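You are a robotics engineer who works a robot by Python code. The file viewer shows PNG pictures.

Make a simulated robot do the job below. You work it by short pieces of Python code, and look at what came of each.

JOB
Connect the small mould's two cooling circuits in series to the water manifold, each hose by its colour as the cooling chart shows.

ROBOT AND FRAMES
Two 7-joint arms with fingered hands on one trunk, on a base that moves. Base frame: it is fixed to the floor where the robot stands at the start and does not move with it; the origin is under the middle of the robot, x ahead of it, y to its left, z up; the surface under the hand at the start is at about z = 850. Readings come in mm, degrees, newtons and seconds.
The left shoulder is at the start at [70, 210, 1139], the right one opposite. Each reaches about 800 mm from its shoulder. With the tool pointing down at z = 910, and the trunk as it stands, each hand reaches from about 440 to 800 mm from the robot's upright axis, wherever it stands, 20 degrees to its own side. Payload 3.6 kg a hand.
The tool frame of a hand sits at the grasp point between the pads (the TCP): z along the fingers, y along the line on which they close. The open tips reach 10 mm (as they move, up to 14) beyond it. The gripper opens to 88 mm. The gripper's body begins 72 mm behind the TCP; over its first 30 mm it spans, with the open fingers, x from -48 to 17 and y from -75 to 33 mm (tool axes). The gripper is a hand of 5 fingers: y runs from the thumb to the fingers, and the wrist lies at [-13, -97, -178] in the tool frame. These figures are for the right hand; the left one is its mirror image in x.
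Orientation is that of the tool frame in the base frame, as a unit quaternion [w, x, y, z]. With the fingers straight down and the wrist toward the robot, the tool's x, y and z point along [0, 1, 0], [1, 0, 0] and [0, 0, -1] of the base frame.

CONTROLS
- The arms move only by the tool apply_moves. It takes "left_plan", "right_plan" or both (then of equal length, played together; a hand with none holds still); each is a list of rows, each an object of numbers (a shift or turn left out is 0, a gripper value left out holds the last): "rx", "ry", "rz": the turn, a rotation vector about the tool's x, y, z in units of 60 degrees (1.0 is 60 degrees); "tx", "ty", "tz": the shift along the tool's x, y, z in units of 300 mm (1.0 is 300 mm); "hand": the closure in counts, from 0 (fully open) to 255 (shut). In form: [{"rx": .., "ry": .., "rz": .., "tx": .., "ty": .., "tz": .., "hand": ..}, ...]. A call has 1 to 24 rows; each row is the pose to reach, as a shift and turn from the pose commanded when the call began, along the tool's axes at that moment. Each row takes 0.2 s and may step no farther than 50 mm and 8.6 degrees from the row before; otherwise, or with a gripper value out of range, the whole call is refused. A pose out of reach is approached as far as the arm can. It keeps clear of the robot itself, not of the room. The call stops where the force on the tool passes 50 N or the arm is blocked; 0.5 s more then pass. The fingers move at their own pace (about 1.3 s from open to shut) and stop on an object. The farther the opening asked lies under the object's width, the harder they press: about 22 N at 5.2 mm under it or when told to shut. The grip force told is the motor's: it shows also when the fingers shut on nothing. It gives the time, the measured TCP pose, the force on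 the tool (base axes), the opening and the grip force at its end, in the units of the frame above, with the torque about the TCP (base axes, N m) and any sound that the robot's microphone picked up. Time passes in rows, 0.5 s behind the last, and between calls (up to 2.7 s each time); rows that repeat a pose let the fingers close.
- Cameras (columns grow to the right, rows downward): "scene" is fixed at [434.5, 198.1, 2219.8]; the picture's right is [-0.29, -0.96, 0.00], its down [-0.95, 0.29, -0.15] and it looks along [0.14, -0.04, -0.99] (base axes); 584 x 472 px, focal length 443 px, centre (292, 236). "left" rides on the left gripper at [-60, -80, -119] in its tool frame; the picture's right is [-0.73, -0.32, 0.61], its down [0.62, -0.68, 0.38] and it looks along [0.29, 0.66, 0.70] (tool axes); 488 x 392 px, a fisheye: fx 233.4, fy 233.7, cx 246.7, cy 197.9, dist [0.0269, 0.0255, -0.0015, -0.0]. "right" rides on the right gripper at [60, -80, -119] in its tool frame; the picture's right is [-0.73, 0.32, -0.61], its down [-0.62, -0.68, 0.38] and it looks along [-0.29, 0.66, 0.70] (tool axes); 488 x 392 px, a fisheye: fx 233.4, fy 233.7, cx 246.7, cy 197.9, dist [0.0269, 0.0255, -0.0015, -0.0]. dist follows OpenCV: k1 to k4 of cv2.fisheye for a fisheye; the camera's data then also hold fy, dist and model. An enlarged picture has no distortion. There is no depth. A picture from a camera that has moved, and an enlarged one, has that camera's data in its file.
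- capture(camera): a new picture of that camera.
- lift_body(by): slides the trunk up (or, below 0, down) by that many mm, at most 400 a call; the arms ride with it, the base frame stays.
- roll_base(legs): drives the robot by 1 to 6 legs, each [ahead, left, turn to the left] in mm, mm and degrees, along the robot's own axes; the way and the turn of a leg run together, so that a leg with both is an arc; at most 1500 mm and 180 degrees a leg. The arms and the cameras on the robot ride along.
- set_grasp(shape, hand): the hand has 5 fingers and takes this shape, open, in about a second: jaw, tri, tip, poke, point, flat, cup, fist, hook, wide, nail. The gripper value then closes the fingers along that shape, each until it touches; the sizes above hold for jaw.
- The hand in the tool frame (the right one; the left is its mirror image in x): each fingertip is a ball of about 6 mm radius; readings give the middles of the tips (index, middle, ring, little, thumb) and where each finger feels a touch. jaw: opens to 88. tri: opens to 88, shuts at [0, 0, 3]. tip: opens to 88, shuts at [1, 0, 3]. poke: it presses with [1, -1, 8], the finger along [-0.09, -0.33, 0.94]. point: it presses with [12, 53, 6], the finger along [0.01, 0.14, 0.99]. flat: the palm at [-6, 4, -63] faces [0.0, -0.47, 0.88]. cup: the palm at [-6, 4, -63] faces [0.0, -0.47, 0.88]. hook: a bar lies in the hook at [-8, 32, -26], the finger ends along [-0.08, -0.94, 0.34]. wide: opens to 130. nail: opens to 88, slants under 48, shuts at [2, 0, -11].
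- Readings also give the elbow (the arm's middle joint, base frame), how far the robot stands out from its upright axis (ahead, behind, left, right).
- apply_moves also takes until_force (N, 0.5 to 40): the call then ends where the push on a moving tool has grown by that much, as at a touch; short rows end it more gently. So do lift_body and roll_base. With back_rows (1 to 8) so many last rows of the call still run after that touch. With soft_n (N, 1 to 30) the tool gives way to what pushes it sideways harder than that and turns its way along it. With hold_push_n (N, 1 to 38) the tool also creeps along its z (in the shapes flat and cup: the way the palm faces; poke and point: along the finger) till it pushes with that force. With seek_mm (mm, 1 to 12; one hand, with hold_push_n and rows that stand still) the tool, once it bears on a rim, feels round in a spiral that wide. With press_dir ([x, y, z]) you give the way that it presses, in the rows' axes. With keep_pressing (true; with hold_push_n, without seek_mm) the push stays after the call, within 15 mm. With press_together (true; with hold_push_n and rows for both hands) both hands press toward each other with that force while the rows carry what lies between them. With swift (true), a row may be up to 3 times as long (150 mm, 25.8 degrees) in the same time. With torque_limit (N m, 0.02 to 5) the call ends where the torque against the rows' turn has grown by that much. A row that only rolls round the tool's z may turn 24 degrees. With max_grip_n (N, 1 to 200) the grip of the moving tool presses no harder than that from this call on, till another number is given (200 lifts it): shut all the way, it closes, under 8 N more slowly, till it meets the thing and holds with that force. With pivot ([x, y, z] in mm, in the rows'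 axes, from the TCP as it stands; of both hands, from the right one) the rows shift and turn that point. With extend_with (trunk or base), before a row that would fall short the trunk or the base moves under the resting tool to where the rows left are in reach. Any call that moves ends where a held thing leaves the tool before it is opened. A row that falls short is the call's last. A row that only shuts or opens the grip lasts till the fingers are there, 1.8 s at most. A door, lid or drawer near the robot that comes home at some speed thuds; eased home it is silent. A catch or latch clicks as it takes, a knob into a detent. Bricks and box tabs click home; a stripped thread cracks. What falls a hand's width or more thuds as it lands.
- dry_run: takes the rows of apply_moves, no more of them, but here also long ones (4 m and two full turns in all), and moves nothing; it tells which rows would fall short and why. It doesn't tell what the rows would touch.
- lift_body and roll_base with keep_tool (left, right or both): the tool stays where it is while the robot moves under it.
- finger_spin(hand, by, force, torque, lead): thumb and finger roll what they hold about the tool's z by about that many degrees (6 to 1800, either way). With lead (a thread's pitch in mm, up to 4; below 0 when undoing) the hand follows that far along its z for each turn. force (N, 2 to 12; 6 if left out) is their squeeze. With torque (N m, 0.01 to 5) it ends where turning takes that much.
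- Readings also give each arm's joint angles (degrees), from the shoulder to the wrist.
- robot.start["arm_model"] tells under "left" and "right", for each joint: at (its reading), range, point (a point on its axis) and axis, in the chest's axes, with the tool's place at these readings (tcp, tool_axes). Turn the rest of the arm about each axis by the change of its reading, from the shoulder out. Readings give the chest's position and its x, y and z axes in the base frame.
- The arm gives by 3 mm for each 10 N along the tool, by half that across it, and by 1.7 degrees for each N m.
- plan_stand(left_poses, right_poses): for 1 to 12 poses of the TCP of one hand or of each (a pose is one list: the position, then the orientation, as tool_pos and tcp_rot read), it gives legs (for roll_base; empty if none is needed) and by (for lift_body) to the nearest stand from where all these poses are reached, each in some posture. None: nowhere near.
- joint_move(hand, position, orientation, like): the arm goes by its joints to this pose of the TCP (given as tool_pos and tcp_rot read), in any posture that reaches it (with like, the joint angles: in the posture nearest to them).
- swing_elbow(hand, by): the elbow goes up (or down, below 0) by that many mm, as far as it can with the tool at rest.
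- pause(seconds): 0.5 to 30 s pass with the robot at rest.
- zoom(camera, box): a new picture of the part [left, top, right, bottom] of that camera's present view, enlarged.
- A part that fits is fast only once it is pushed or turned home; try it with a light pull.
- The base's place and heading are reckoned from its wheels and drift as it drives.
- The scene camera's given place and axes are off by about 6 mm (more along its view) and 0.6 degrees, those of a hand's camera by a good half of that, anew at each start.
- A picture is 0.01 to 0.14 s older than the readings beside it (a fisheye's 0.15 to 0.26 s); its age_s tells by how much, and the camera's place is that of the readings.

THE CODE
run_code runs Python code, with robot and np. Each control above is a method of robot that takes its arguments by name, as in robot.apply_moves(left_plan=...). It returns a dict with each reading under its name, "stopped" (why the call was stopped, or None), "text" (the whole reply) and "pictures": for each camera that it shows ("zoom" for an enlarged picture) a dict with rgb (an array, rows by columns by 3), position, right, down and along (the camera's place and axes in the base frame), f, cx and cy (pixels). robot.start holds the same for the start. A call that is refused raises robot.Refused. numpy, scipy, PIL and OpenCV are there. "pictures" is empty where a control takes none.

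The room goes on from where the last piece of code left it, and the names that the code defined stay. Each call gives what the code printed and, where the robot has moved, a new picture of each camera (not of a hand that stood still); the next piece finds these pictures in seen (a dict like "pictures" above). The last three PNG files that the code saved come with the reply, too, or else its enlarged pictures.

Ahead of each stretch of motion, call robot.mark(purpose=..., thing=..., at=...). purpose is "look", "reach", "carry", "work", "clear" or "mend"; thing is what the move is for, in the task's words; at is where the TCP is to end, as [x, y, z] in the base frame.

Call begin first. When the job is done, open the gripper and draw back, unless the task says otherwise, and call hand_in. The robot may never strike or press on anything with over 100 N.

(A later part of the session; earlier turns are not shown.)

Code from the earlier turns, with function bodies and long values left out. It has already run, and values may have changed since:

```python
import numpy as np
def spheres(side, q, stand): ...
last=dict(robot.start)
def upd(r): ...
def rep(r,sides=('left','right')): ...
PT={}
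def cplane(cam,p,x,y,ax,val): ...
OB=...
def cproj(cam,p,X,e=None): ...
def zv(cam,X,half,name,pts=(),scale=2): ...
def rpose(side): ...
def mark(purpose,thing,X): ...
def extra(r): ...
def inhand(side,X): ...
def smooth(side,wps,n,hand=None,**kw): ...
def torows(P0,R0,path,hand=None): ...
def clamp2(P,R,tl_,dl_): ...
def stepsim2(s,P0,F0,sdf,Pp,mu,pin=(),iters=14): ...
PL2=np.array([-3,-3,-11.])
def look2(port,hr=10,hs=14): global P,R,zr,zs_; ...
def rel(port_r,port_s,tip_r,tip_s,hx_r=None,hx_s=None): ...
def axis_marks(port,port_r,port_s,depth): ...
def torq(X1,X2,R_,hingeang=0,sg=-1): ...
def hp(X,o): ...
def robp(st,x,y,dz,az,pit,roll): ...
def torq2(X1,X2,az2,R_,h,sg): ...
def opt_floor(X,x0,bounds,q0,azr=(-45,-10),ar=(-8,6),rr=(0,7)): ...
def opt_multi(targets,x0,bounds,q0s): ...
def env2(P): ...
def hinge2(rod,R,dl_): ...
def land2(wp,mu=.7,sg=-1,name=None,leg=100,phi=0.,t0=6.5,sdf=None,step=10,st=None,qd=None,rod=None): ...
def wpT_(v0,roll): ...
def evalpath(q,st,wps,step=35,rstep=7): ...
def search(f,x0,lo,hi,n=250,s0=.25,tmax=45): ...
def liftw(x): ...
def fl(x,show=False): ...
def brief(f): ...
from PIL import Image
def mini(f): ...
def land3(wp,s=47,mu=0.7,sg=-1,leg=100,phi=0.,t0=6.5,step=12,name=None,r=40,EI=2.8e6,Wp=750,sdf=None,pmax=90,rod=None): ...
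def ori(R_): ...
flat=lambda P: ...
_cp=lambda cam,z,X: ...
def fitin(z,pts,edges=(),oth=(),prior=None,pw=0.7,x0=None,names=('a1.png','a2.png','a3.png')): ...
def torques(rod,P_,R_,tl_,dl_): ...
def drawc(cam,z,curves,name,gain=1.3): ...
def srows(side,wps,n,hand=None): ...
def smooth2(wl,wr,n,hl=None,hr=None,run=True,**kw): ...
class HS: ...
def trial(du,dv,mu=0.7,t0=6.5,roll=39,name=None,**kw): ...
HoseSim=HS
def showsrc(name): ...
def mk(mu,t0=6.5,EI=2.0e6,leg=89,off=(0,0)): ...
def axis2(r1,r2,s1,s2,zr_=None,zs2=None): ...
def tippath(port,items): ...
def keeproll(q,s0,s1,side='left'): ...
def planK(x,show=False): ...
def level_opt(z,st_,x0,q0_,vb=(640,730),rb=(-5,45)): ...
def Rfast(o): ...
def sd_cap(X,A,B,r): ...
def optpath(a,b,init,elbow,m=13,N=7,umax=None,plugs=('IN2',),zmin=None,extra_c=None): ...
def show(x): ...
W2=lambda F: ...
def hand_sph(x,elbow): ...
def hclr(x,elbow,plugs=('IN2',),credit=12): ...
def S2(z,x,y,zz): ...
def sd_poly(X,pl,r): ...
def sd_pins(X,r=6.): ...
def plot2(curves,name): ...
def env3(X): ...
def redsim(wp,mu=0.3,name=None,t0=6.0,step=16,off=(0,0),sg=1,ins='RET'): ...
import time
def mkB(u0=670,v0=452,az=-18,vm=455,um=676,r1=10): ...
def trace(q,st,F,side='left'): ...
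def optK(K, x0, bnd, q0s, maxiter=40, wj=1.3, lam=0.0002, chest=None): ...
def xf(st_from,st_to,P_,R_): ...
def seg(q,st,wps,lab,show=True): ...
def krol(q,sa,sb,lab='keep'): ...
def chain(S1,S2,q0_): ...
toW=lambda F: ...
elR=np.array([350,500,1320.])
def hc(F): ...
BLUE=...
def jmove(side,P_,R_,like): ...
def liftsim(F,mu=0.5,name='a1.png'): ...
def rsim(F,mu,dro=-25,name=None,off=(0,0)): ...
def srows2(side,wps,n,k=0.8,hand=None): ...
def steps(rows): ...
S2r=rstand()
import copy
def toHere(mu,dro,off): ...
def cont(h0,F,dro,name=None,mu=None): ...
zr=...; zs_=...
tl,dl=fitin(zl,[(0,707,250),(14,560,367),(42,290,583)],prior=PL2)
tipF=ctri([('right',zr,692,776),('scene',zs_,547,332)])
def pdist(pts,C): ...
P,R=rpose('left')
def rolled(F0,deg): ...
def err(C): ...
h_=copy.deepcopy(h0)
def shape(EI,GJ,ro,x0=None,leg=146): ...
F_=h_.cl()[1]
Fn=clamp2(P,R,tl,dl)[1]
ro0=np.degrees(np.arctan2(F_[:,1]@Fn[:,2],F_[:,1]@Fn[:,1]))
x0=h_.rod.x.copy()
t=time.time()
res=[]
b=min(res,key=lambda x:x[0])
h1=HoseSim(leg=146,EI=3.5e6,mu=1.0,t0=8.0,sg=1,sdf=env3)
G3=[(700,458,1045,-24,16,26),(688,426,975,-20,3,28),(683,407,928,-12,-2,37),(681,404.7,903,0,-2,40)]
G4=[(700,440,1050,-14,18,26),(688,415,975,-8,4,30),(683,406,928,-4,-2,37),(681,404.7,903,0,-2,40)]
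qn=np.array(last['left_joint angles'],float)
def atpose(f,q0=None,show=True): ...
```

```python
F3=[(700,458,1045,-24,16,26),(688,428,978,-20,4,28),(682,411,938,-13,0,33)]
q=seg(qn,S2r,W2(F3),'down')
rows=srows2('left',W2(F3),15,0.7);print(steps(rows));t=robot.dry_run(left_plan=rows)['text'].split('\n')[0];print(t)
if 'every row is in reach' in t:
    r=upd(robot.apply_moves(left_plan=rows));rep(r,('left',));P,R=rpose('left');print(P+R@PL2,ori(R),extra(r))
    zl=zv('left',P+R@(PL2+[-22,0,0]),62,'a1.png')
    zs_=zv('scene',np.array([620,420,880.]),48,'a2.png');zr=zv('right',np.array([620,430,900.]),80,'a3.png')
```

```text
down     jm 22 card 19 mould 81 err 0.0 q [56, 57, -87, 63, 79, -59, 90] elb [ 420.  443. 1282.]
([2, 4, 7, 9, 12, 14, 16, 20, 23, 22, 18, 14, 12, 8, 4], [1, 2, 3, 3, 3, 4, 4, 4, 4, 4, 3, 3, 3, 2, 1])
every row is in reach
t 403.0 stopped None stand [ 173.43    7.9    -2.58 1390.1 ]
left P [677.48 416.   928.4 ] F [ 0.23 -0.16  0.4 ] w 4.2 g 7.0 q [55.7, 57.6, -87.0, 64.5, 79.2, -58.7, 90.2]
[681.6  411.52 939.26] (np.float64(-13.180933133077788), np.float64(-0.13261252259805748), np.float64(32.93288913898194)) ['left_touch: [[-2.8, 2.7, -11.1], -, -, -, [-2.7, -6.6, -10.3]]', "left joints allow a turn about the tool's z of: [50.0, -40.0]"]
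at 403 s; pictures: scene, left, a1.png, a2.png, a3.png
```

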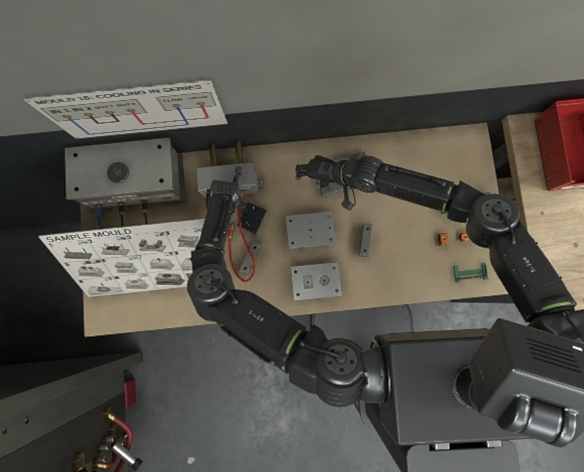

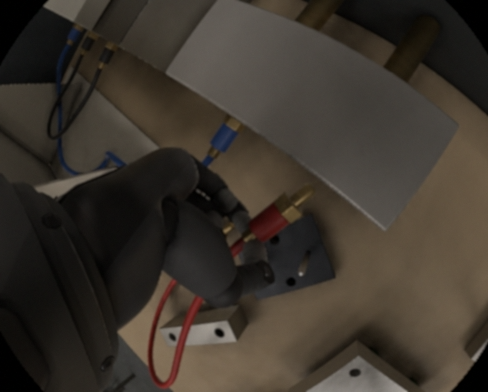

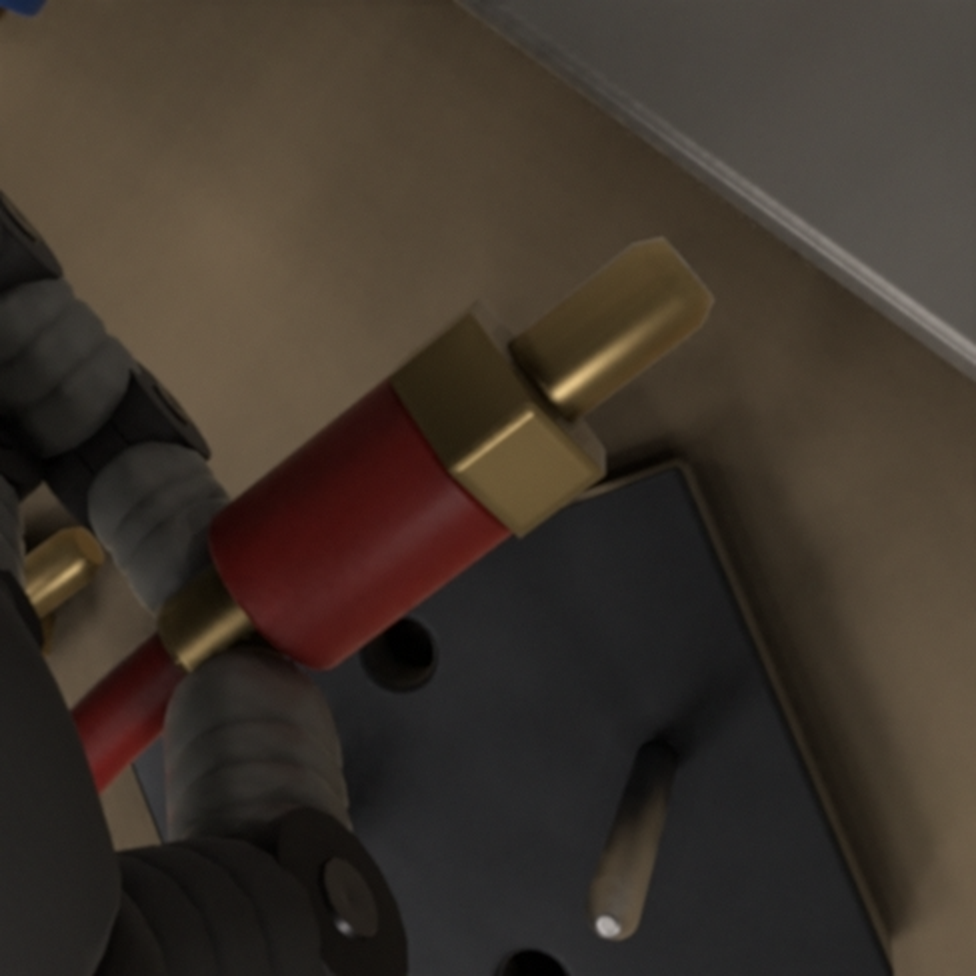

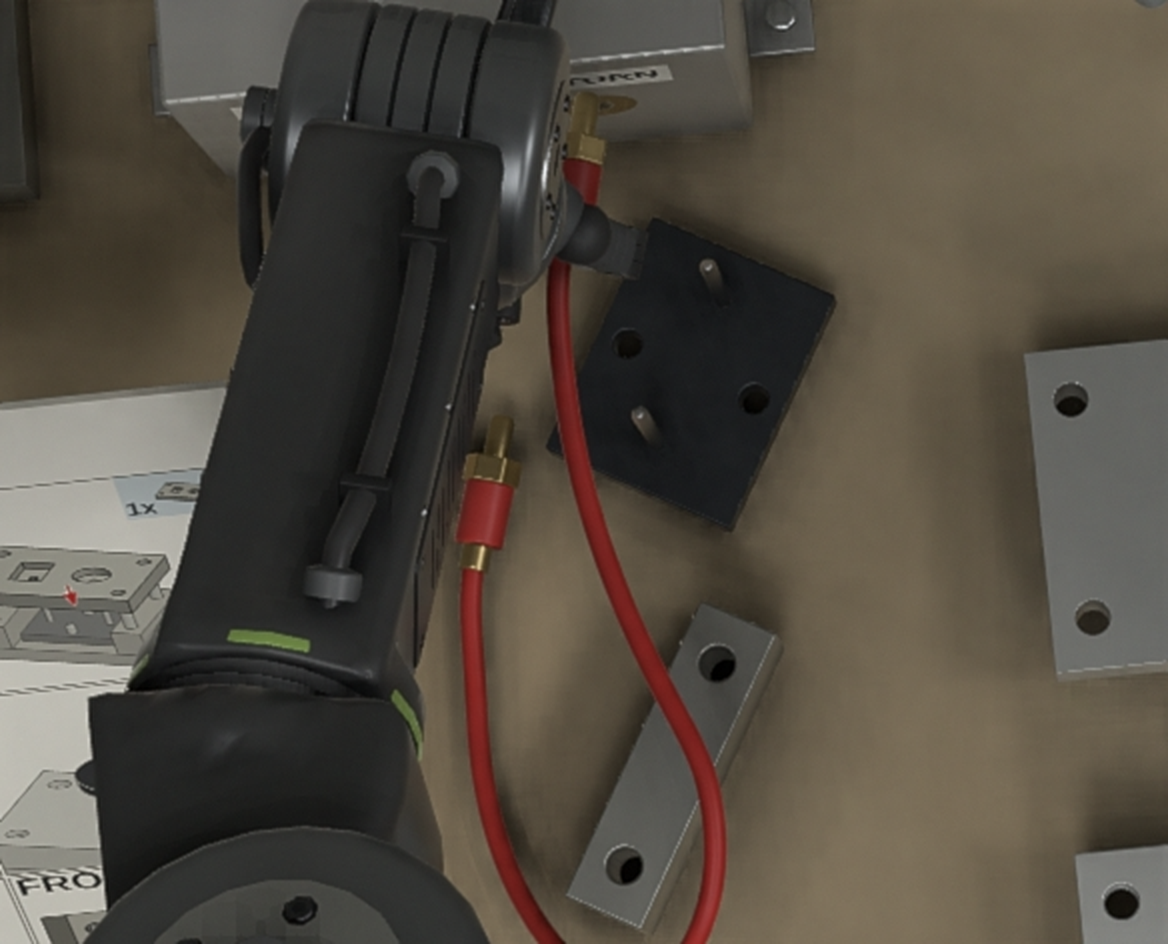

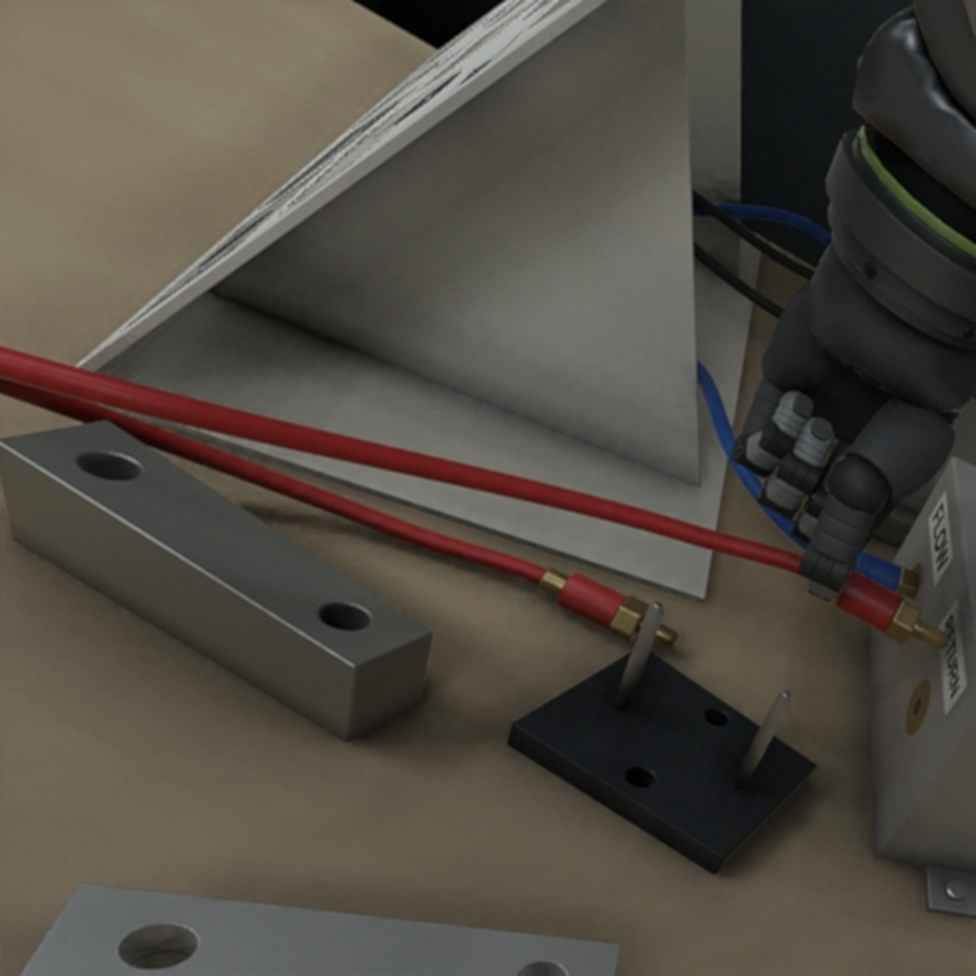

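```python
print('free',S2(zs_,502,418,858),S2(zs_,473,570,858))
P,R=rpose('left');C=PT['RET']+[-14,0,18]
zr=zv('right',C,26,'a2.png');zs_=zv('scene',C,12,'a3.png')
tl,dl=fitin(zl,[(0,688,268),(14,542,382),(42,272,592)],prior=PL2)
```

```text
free [645.  447.2 858. ] [597.5 460.3 858. ]
s47 [ -2.4  -1.6 -11.7] yaw(+y) -4.9 nose-up 6.8 tip [-48.9  -5.6 -17.3] cost 1.3 room az/pit [-13.6   8.3]
at 403 s; pictures: a2.png, a3.png, a1.png
```

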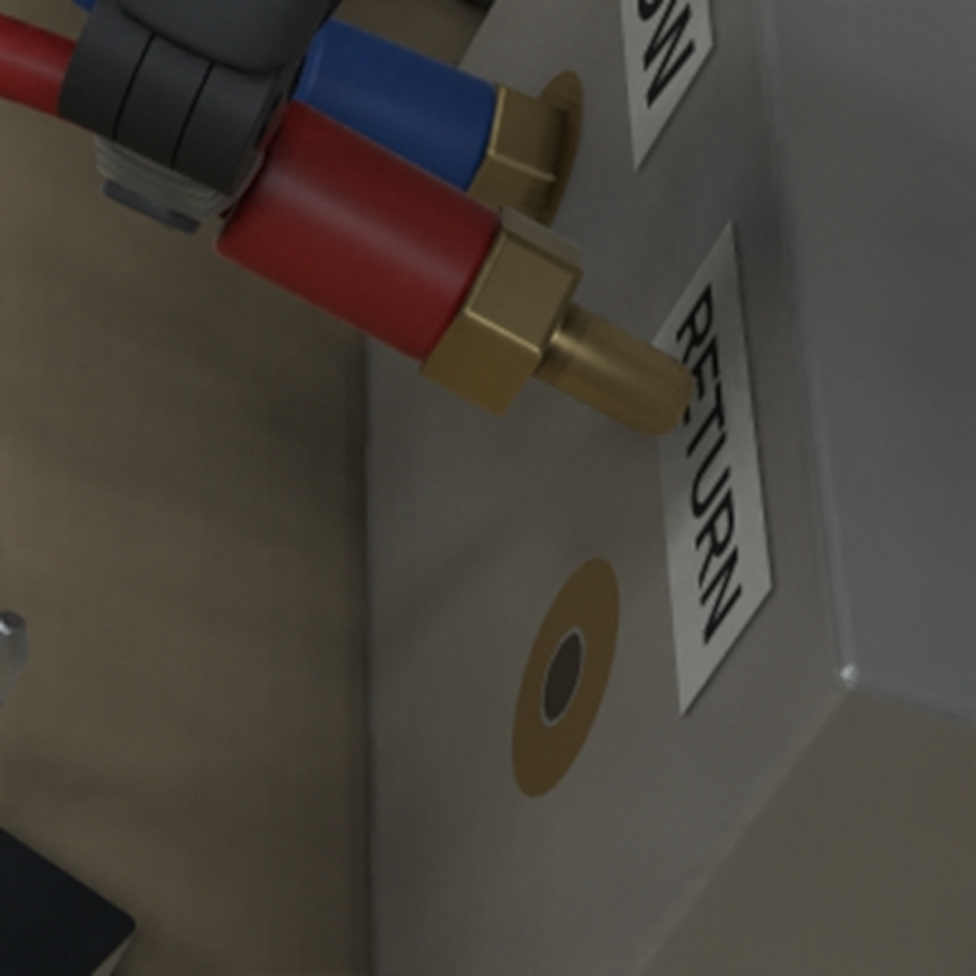

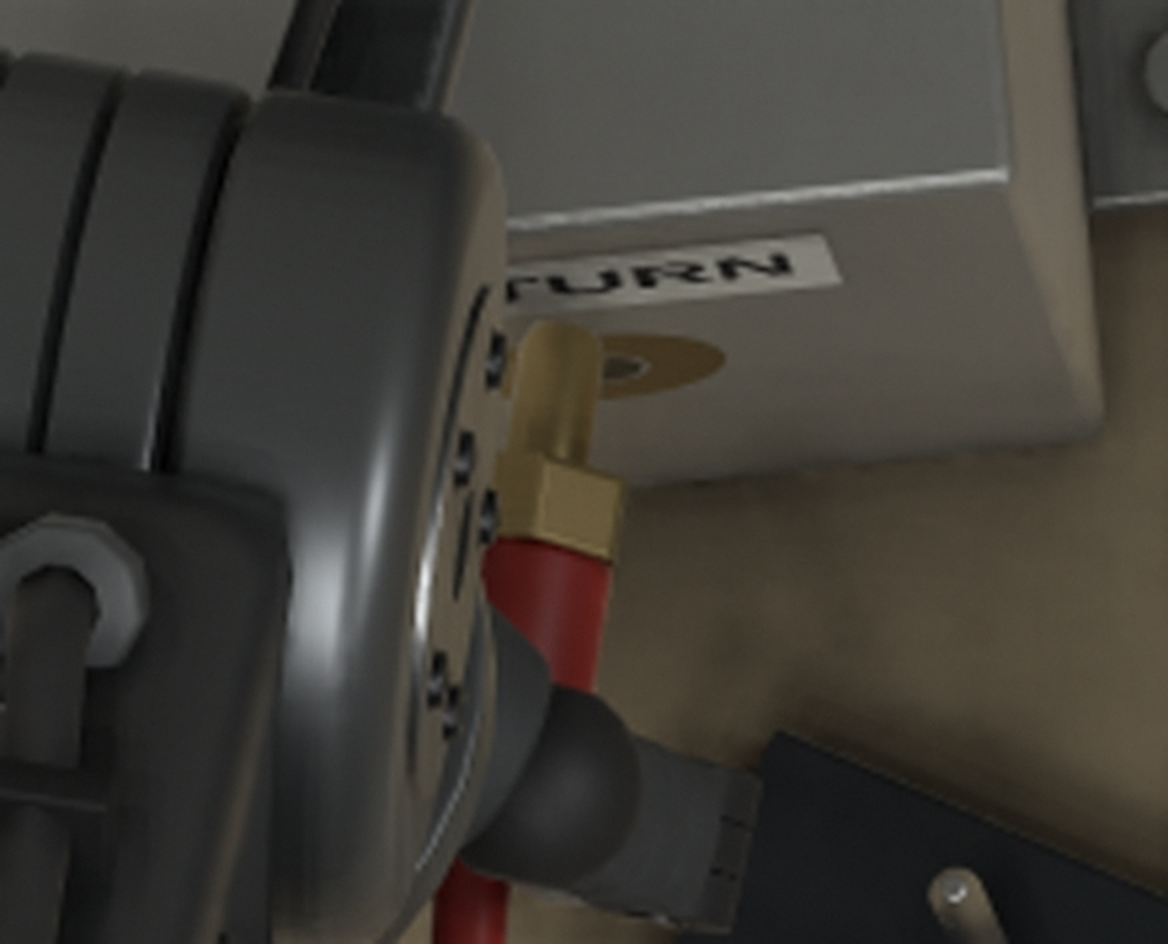

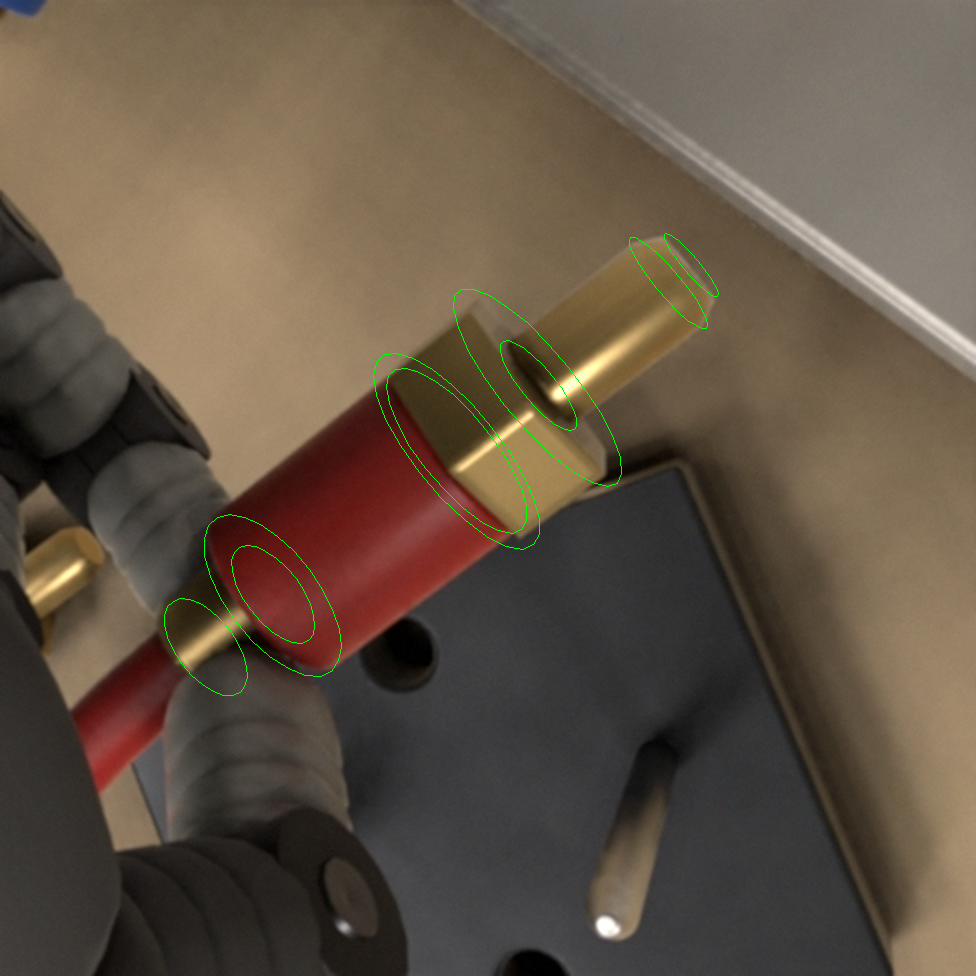

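```python
dd=rel((562,677),(614,367),(685,403),(563,326))
d=axis2((685,403),(260,175),(563,326),(549,460))
tl=inhand('left',PT['RET']+dd);dl=R.T@d;print(tl,dl,tl-47*dl)
zrw=zv('right',np.array([640,410,915.]),50,'a2.png');zsw=zv('scene',np.array([640,410,915.]),20,'a3.png')
```

```text
tip-port [-4.87  0.86 36.62] [0.25 0.25]
az -10.3 pitch -3.0
[-49.12   2.48 -11.07] [-1.    0.07  0.01] [ -2.23  -0.76 -11.75]
at 403 s; pictures: a2.png, a3.png
```

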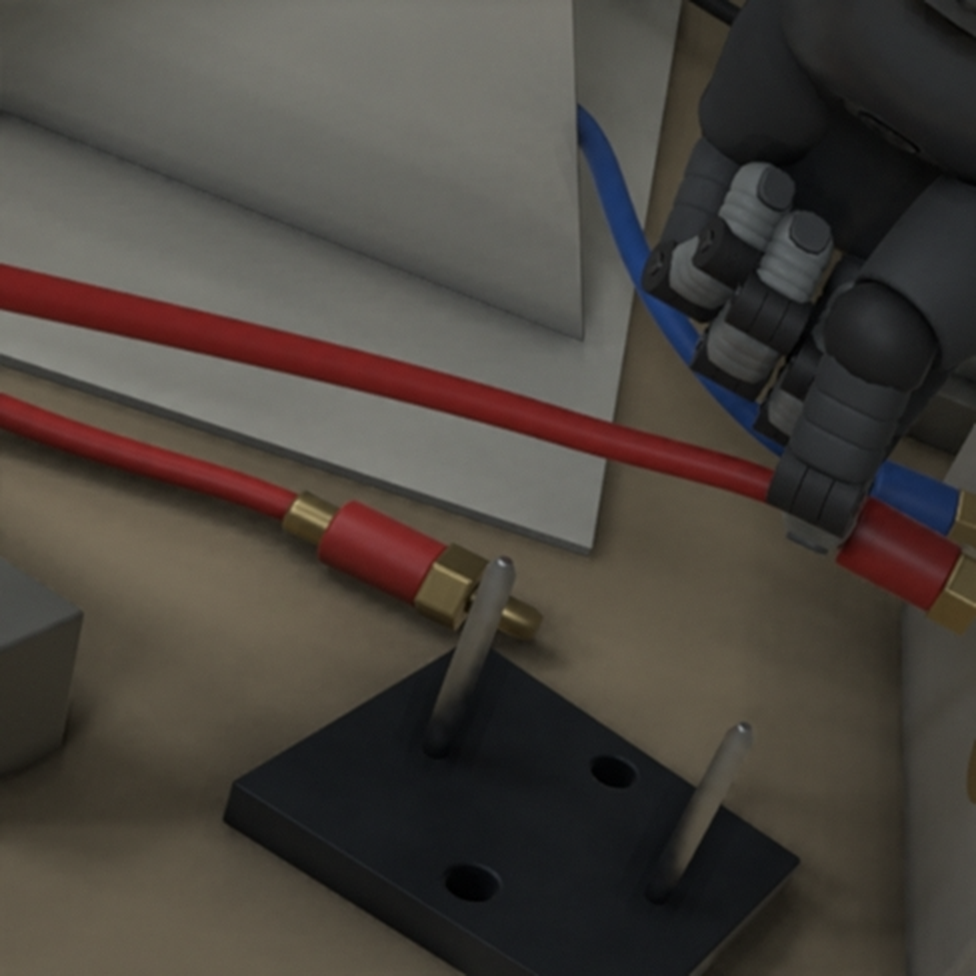

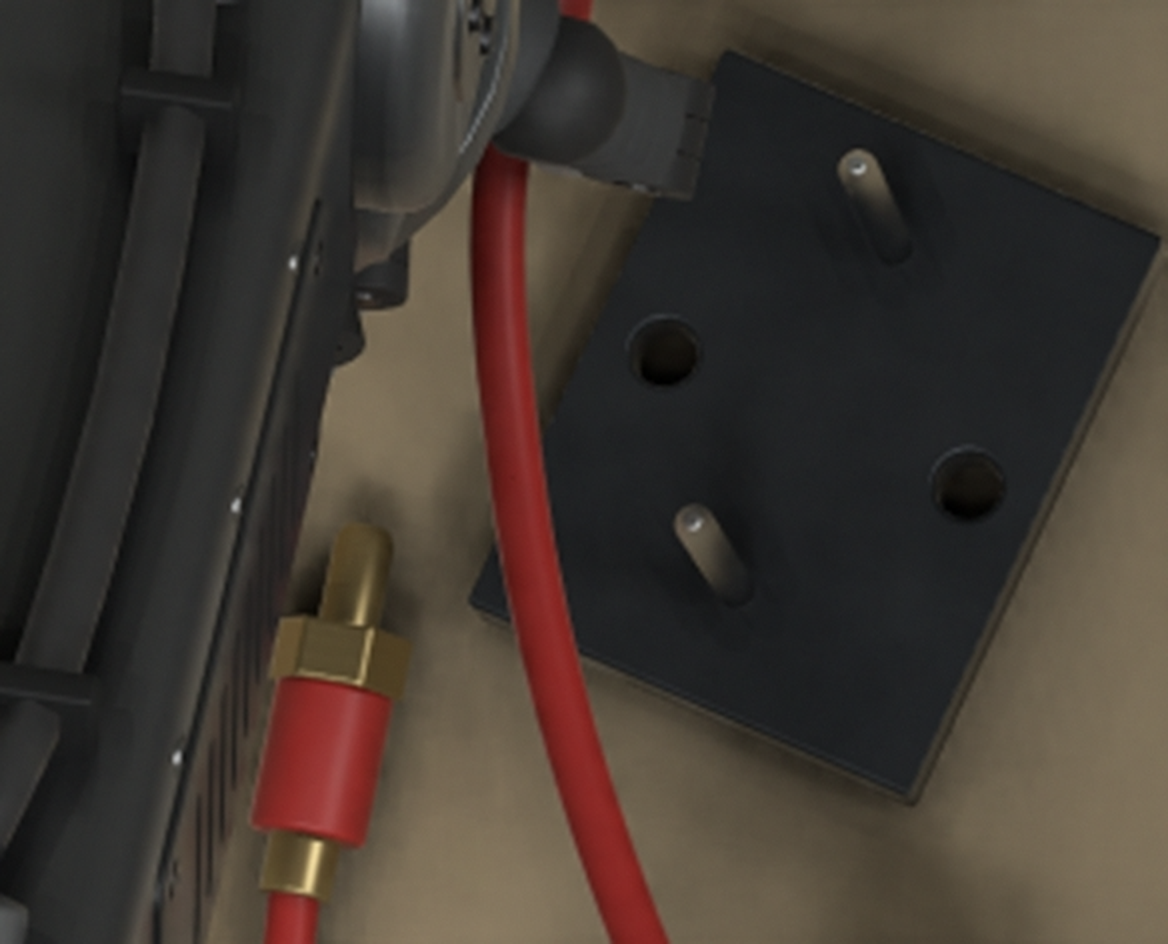

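```python
def epi(zS,pS,zR,curveR,zr_=(840,1100)):
    out=[]
    for x,y in pS:
        zs=np.arange(*zr_,0.5);X=np.array([cplane('scene',zS,x/2,y/2,2,z) for z in zs]);px=np.array([cproj('right',zR,p)[0]*2 for p in X]);dd_=pdist(px,np.array(curveR,float));i=dd_.argmin();out.append(np.r_[X[i],dd_[i]])
    return np.array(out).round(1)
print(epi(zsw,[(498,200),(503,350),(525,520),(565,720),(632,930)],zrw,[(0,285),(200,332),(400,385),(600,440),(770,483)]))
```

```text
[[669.7 417.  939.    0.8]
 [651.5 418.4 935.    0.2]
 [630.2 417.8 932.5   0.1]
 [604.8 415.1 931.5   1. ]
 [577.6 409.  932.    0.5]]
at 403 s; pictures: none, as the robot has not moved
```

```python
w=tippath('RET',[((-4.5,0.5,15),(-12,1,33)),((-3,0,0),(-11,2,33))])
seg(np.array(last['left_joint angles'],float),S2r,w,'pre')
smooth('left',w,6)
P,R=rpose('left');print(P+R@tl-PT['RET'],ori(R));look2('RET',hr=18,hs=10)
```

```text
pre      jm 25 card 8 mould 123 err 0.0 q [52, 52, -87, 56, 80, -53, 90] elb [ 426.  428. 1261.]
t 405.2 stopped None stand [ 173.45    7.8    -2.58 1389.6 ]
left P [679.14 413.77 890.2 ] F [ 0.67  1.25 -0.5 ] w 4.2 g 7.2 q [53.0, 53.3, -89.1, 57.4, 81.5, -51.7, 90.0]
 room [679.51 406.61 890.2 ] ['left_touch: [[-2.7, 3.2, -11.6], -, -, -, [-2.4, -5.6, -11.8]]', "left joints allow a turn about the tool's z of: [40.0, -30.0]"]
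[-3.44  0.37  0.13] (np.float64(-11.249875109827842), np.float64(1.8746145949786377), np.float64(33.03298318422973))
at 405 s; pictures: scene, left, a2.png, a3.png
```

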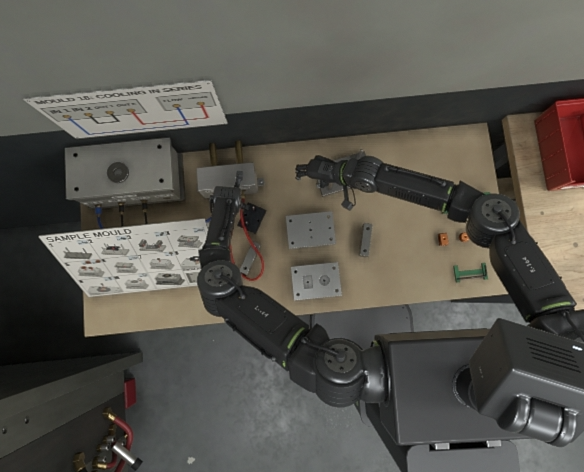

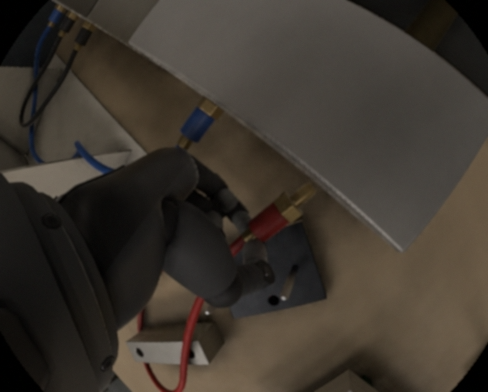

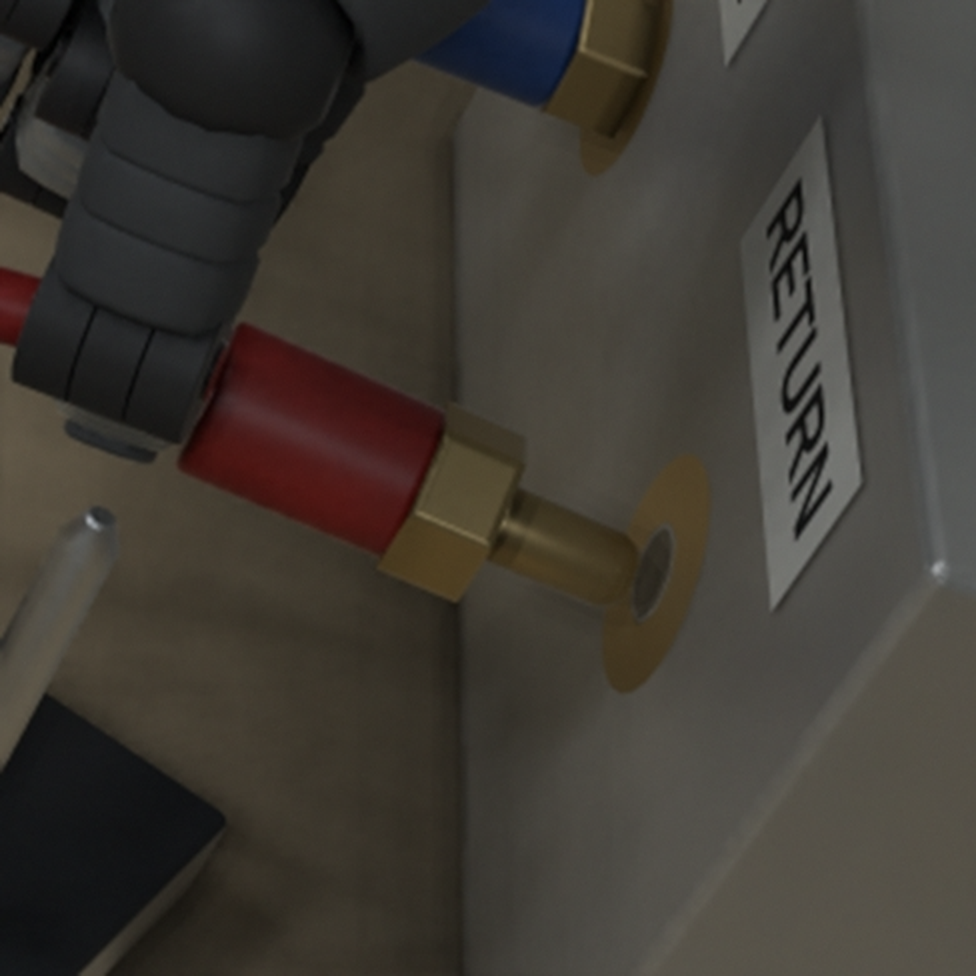

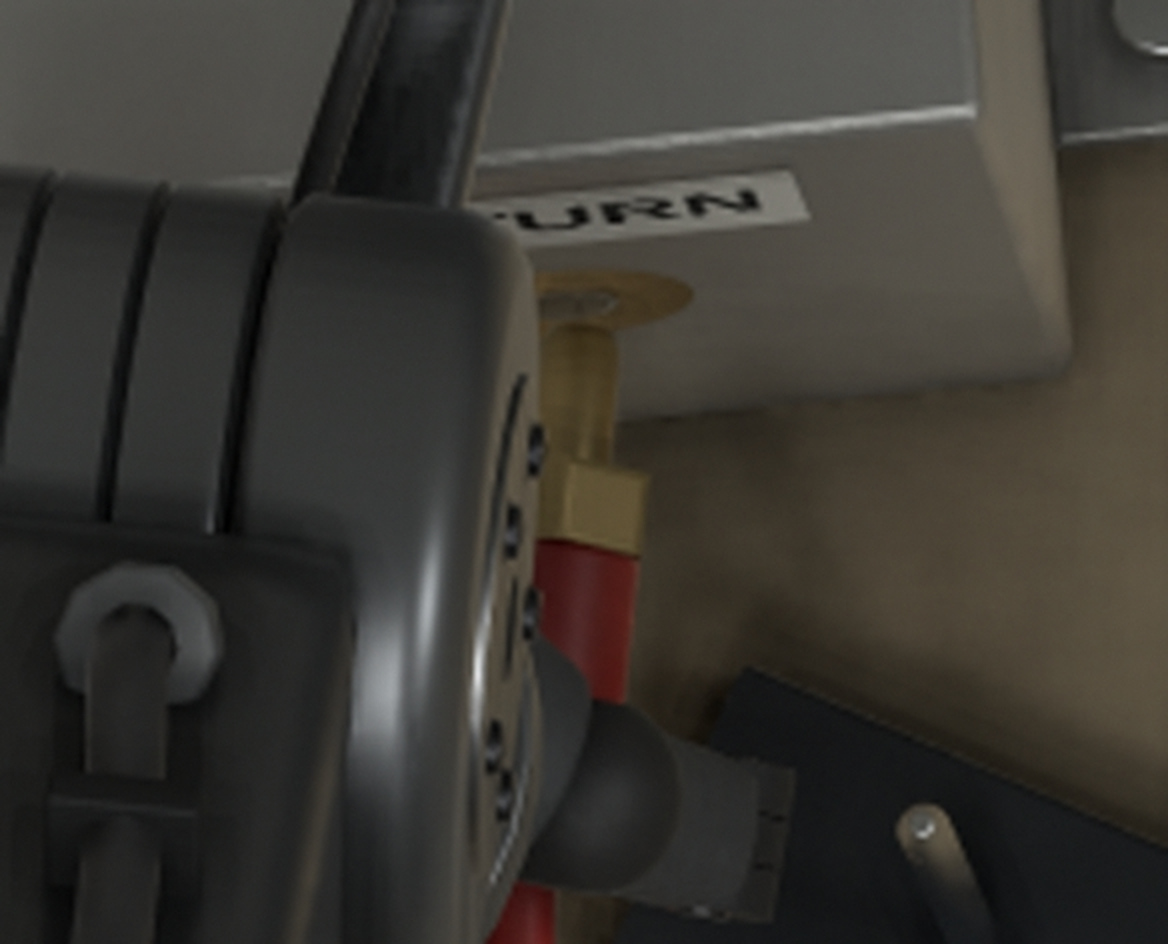

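```python
dd=rel((654,573),(583,302),(628,573),(585,330))
d=axis2((628,573),(213,396),(585,330),(576,460))
tl=inhand('left',PT['RET']+dd);dl=R.T@d;print(tl,dl,tl-47*dl)
axis_marks('RET',(654,573),(583,302),-3)
```

```text
tip-port [-2.33  0.13 -1.13] [0.05 0.05]
az -8.7 pitch -0.6
[-50.21   3.16  -9.97] [-1.    0.06  0.01] [ -3.3    0.32 -10.57]
at 405 s; pictures: a2.png, a3.png
```

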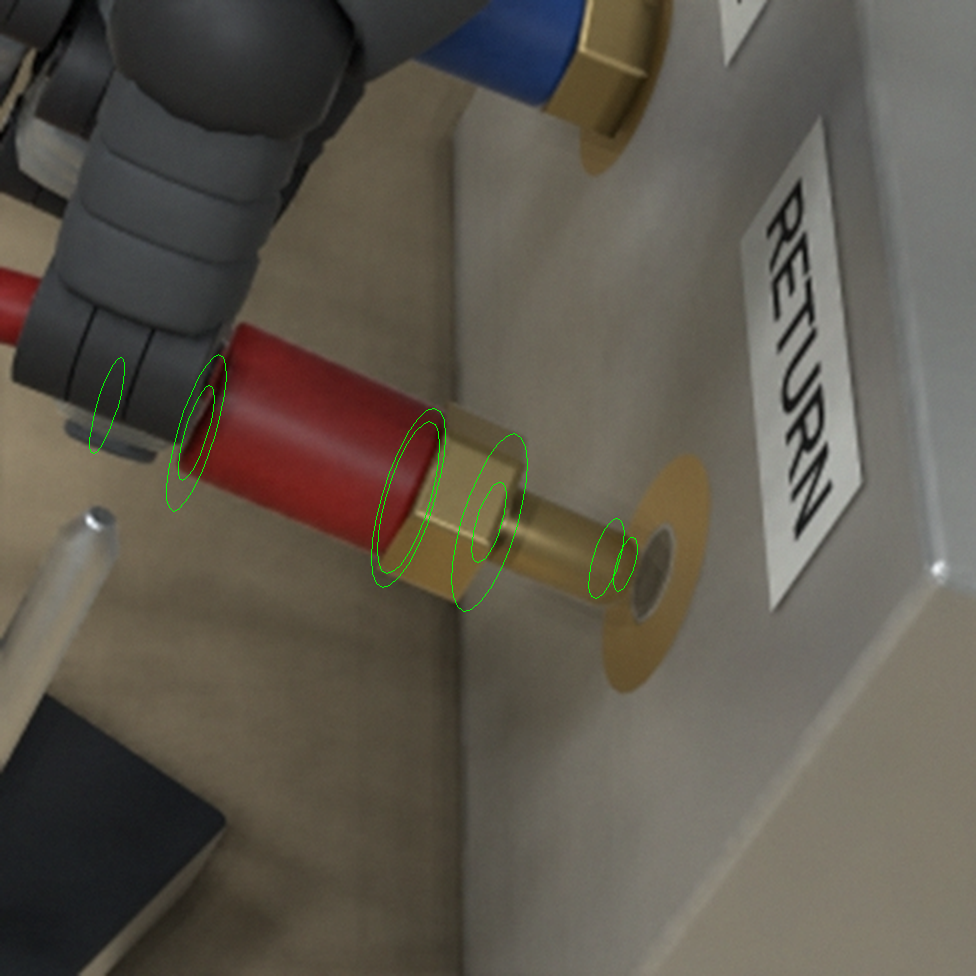

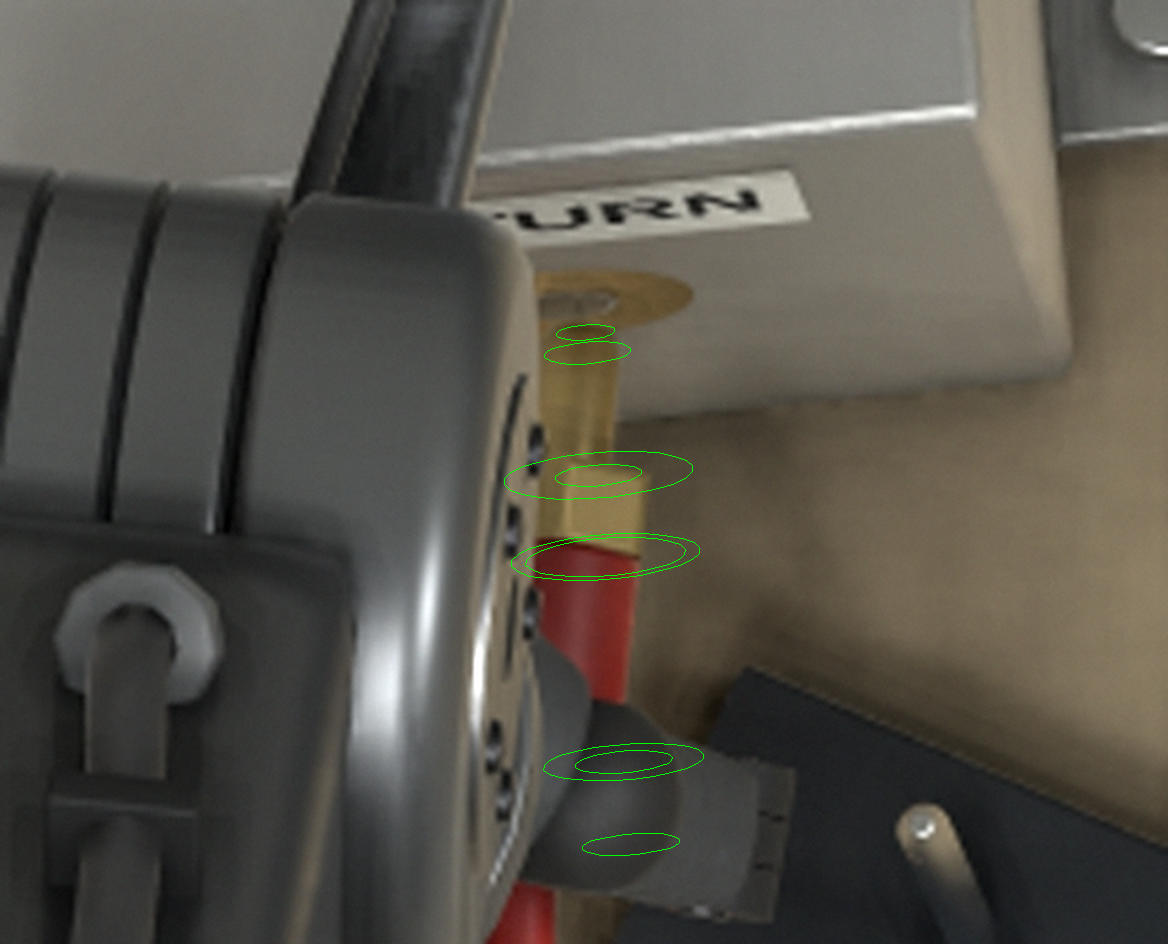

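```python
o=np.array(ori(R),float);o1=o+[8.7,0.6,0]
items=[((-1.2,0,0.1),o),((0.3,0,0.1),o+(o1-o)*0.1),((1.6,0,0),o+(o1-o)*0.3),((2.6,0,0),o+(o1-o)*0.55),((3.4,0,0),o+(o1-o)*0.8),((4.2,0,0),o1),((5.2,0,0),o1),((6.2,0,0),o1)]
path=tippath('RET',items);print([round(float((sd_pins(hand_sph(np.r_[p+R_@PL2,ori(R_)],elR)[0])-hand_sph(np.r_[p+R_@PL2,ori(R_)],elR)[1]).min()+3.5),1) for p,R_ in path])
mark('work','red hose plug into RETURN',tippath('RET',[((14,0,0),o1)])[0][0])
r=upd(robot.apply_moves(left_plan=torows(P,R,path),until_force=4));rep(r,('left',));P,R=rpose('left');print(P+R@tl-PT['RET'],ori(R),extra(r));look2('RET',hr=18,hs=10)
```

```text
[2.9, 2.5, 1.7, 1.1, 0.9, 1.3, 2.1, 2.9]
t 407.0 stopped stopped in row 7 (left hand): the force on the tool changed by as much as was asked; the commanded pose now lies on the row's line, as far along as the tool got stand [ 173.02    7.92   -2.58 1389.6 ]
left P [683.16 407.84 890.3 ] F [-4.08  0.52 -0.6 ] w 4.1 g 7.0 q [52.8, 53.2, -88.5, 58.5, 80.3, -52.1, 97.7]
[ 1.49 -0.11 -0.71] (np.float64(-4.8241129772089675), np.float64(2.3007713627302597), np.float64(33.37061202301686)) ['left_touch: [[-3.6, 3.0, -11.6], -, -, -, [-1.6, -6.2, -11.0]]', "left joints allow a turn about the tool's z of: [40.0, -30.0]", "stopped in row 7 (left hand): the force on the tool changed by as much as was asked; the commanded pose now lies on the row's line, as far along as the tool got"]
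at 407 s; pictures: scene, left, a2.png, a3.png
```

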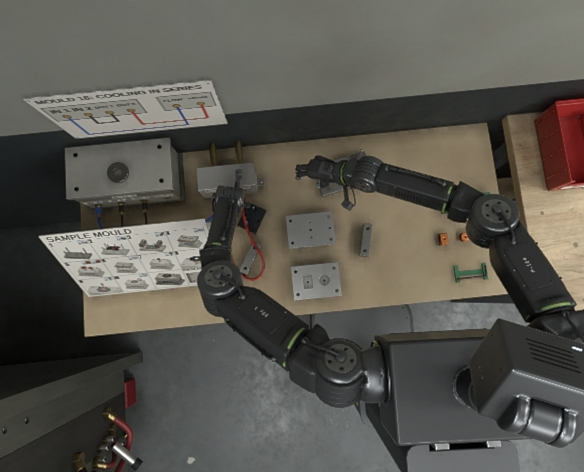

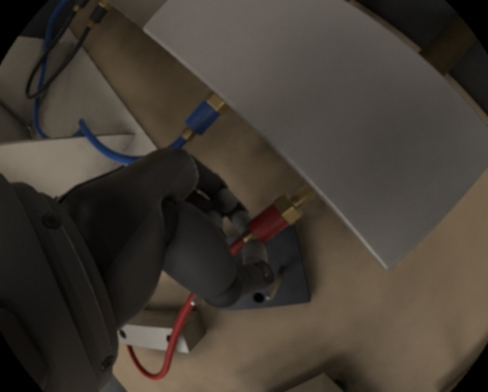

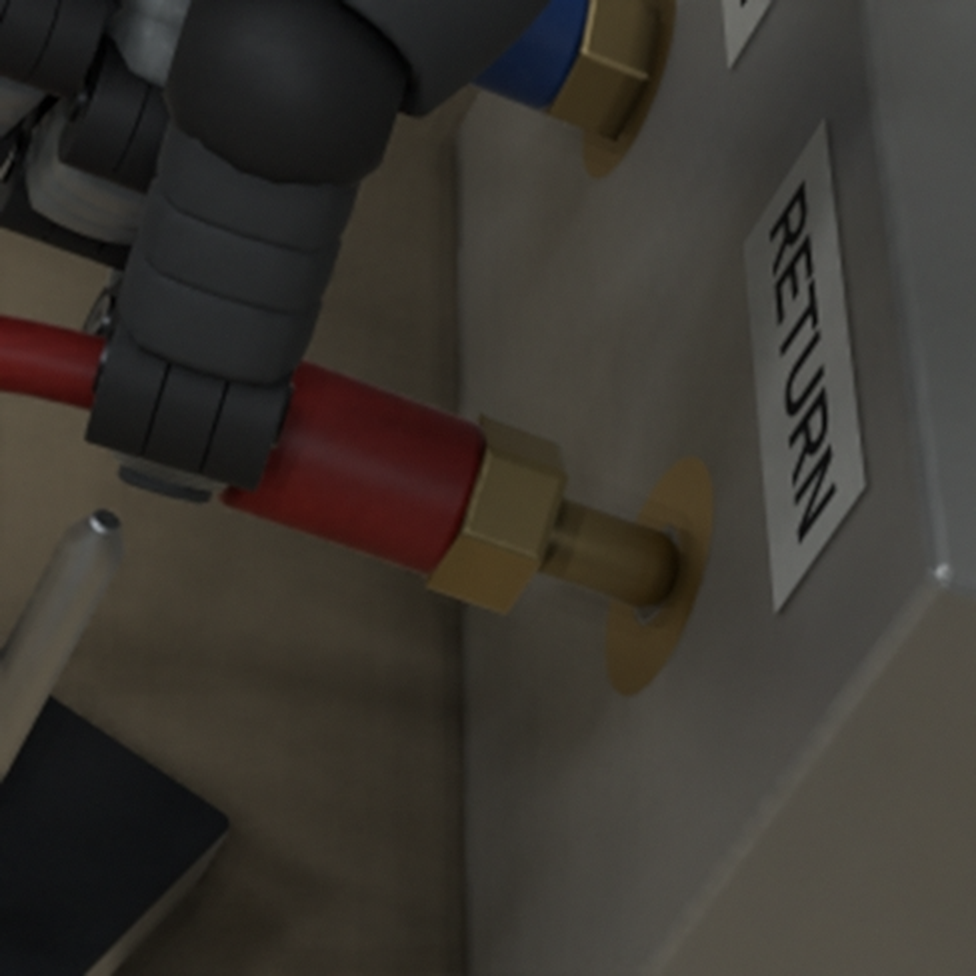

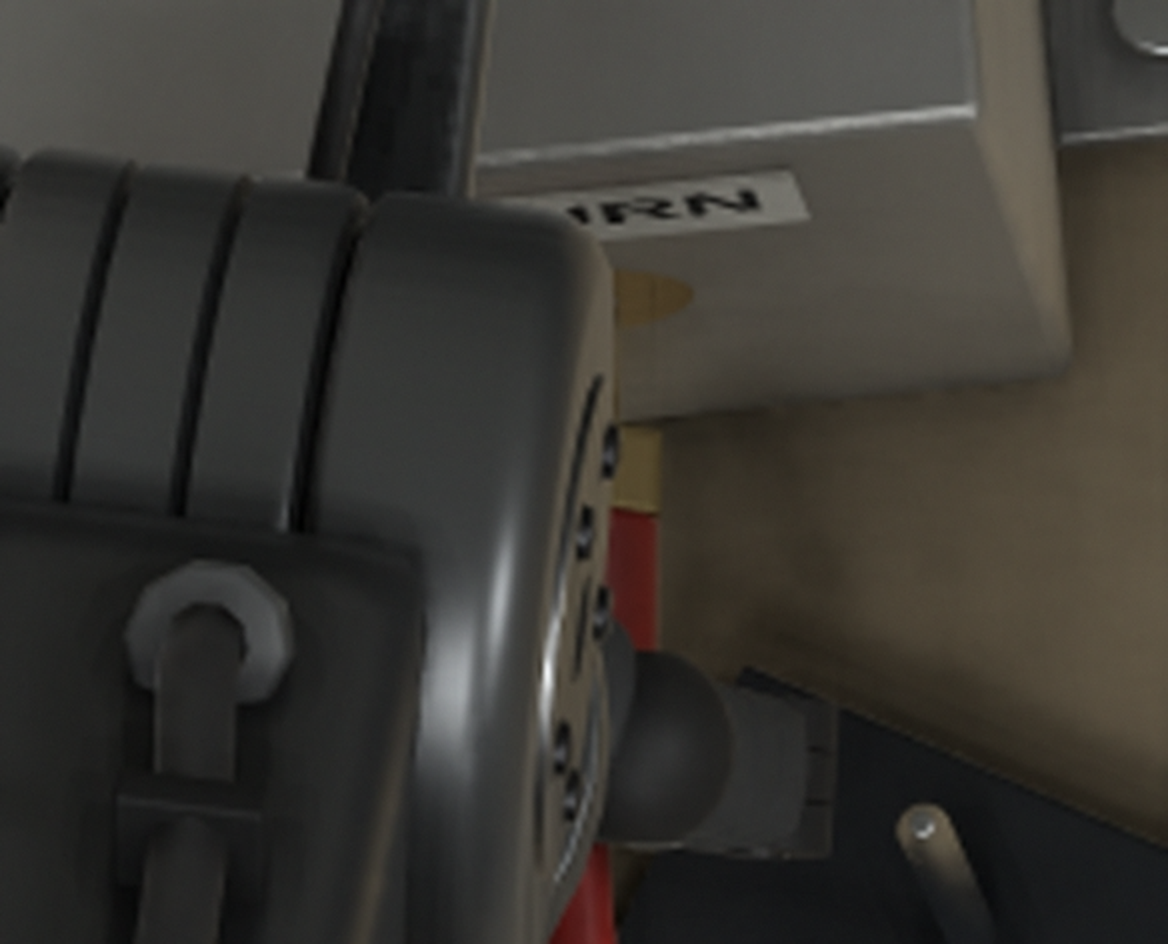

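```python
axis_marks('RET',(657,576),(583,302),2)
z2=zv('right',PT['RET']+[-6,0,0],8,'a1.png');im=Image.open('a1.png');Image.fromarray(np.clip(np.array(im)*2.0,0,255).astype(np.uint8)).save('a1.png')
```

```text
at 407 s; pictures: a2.png, a3.png, a1.png
```

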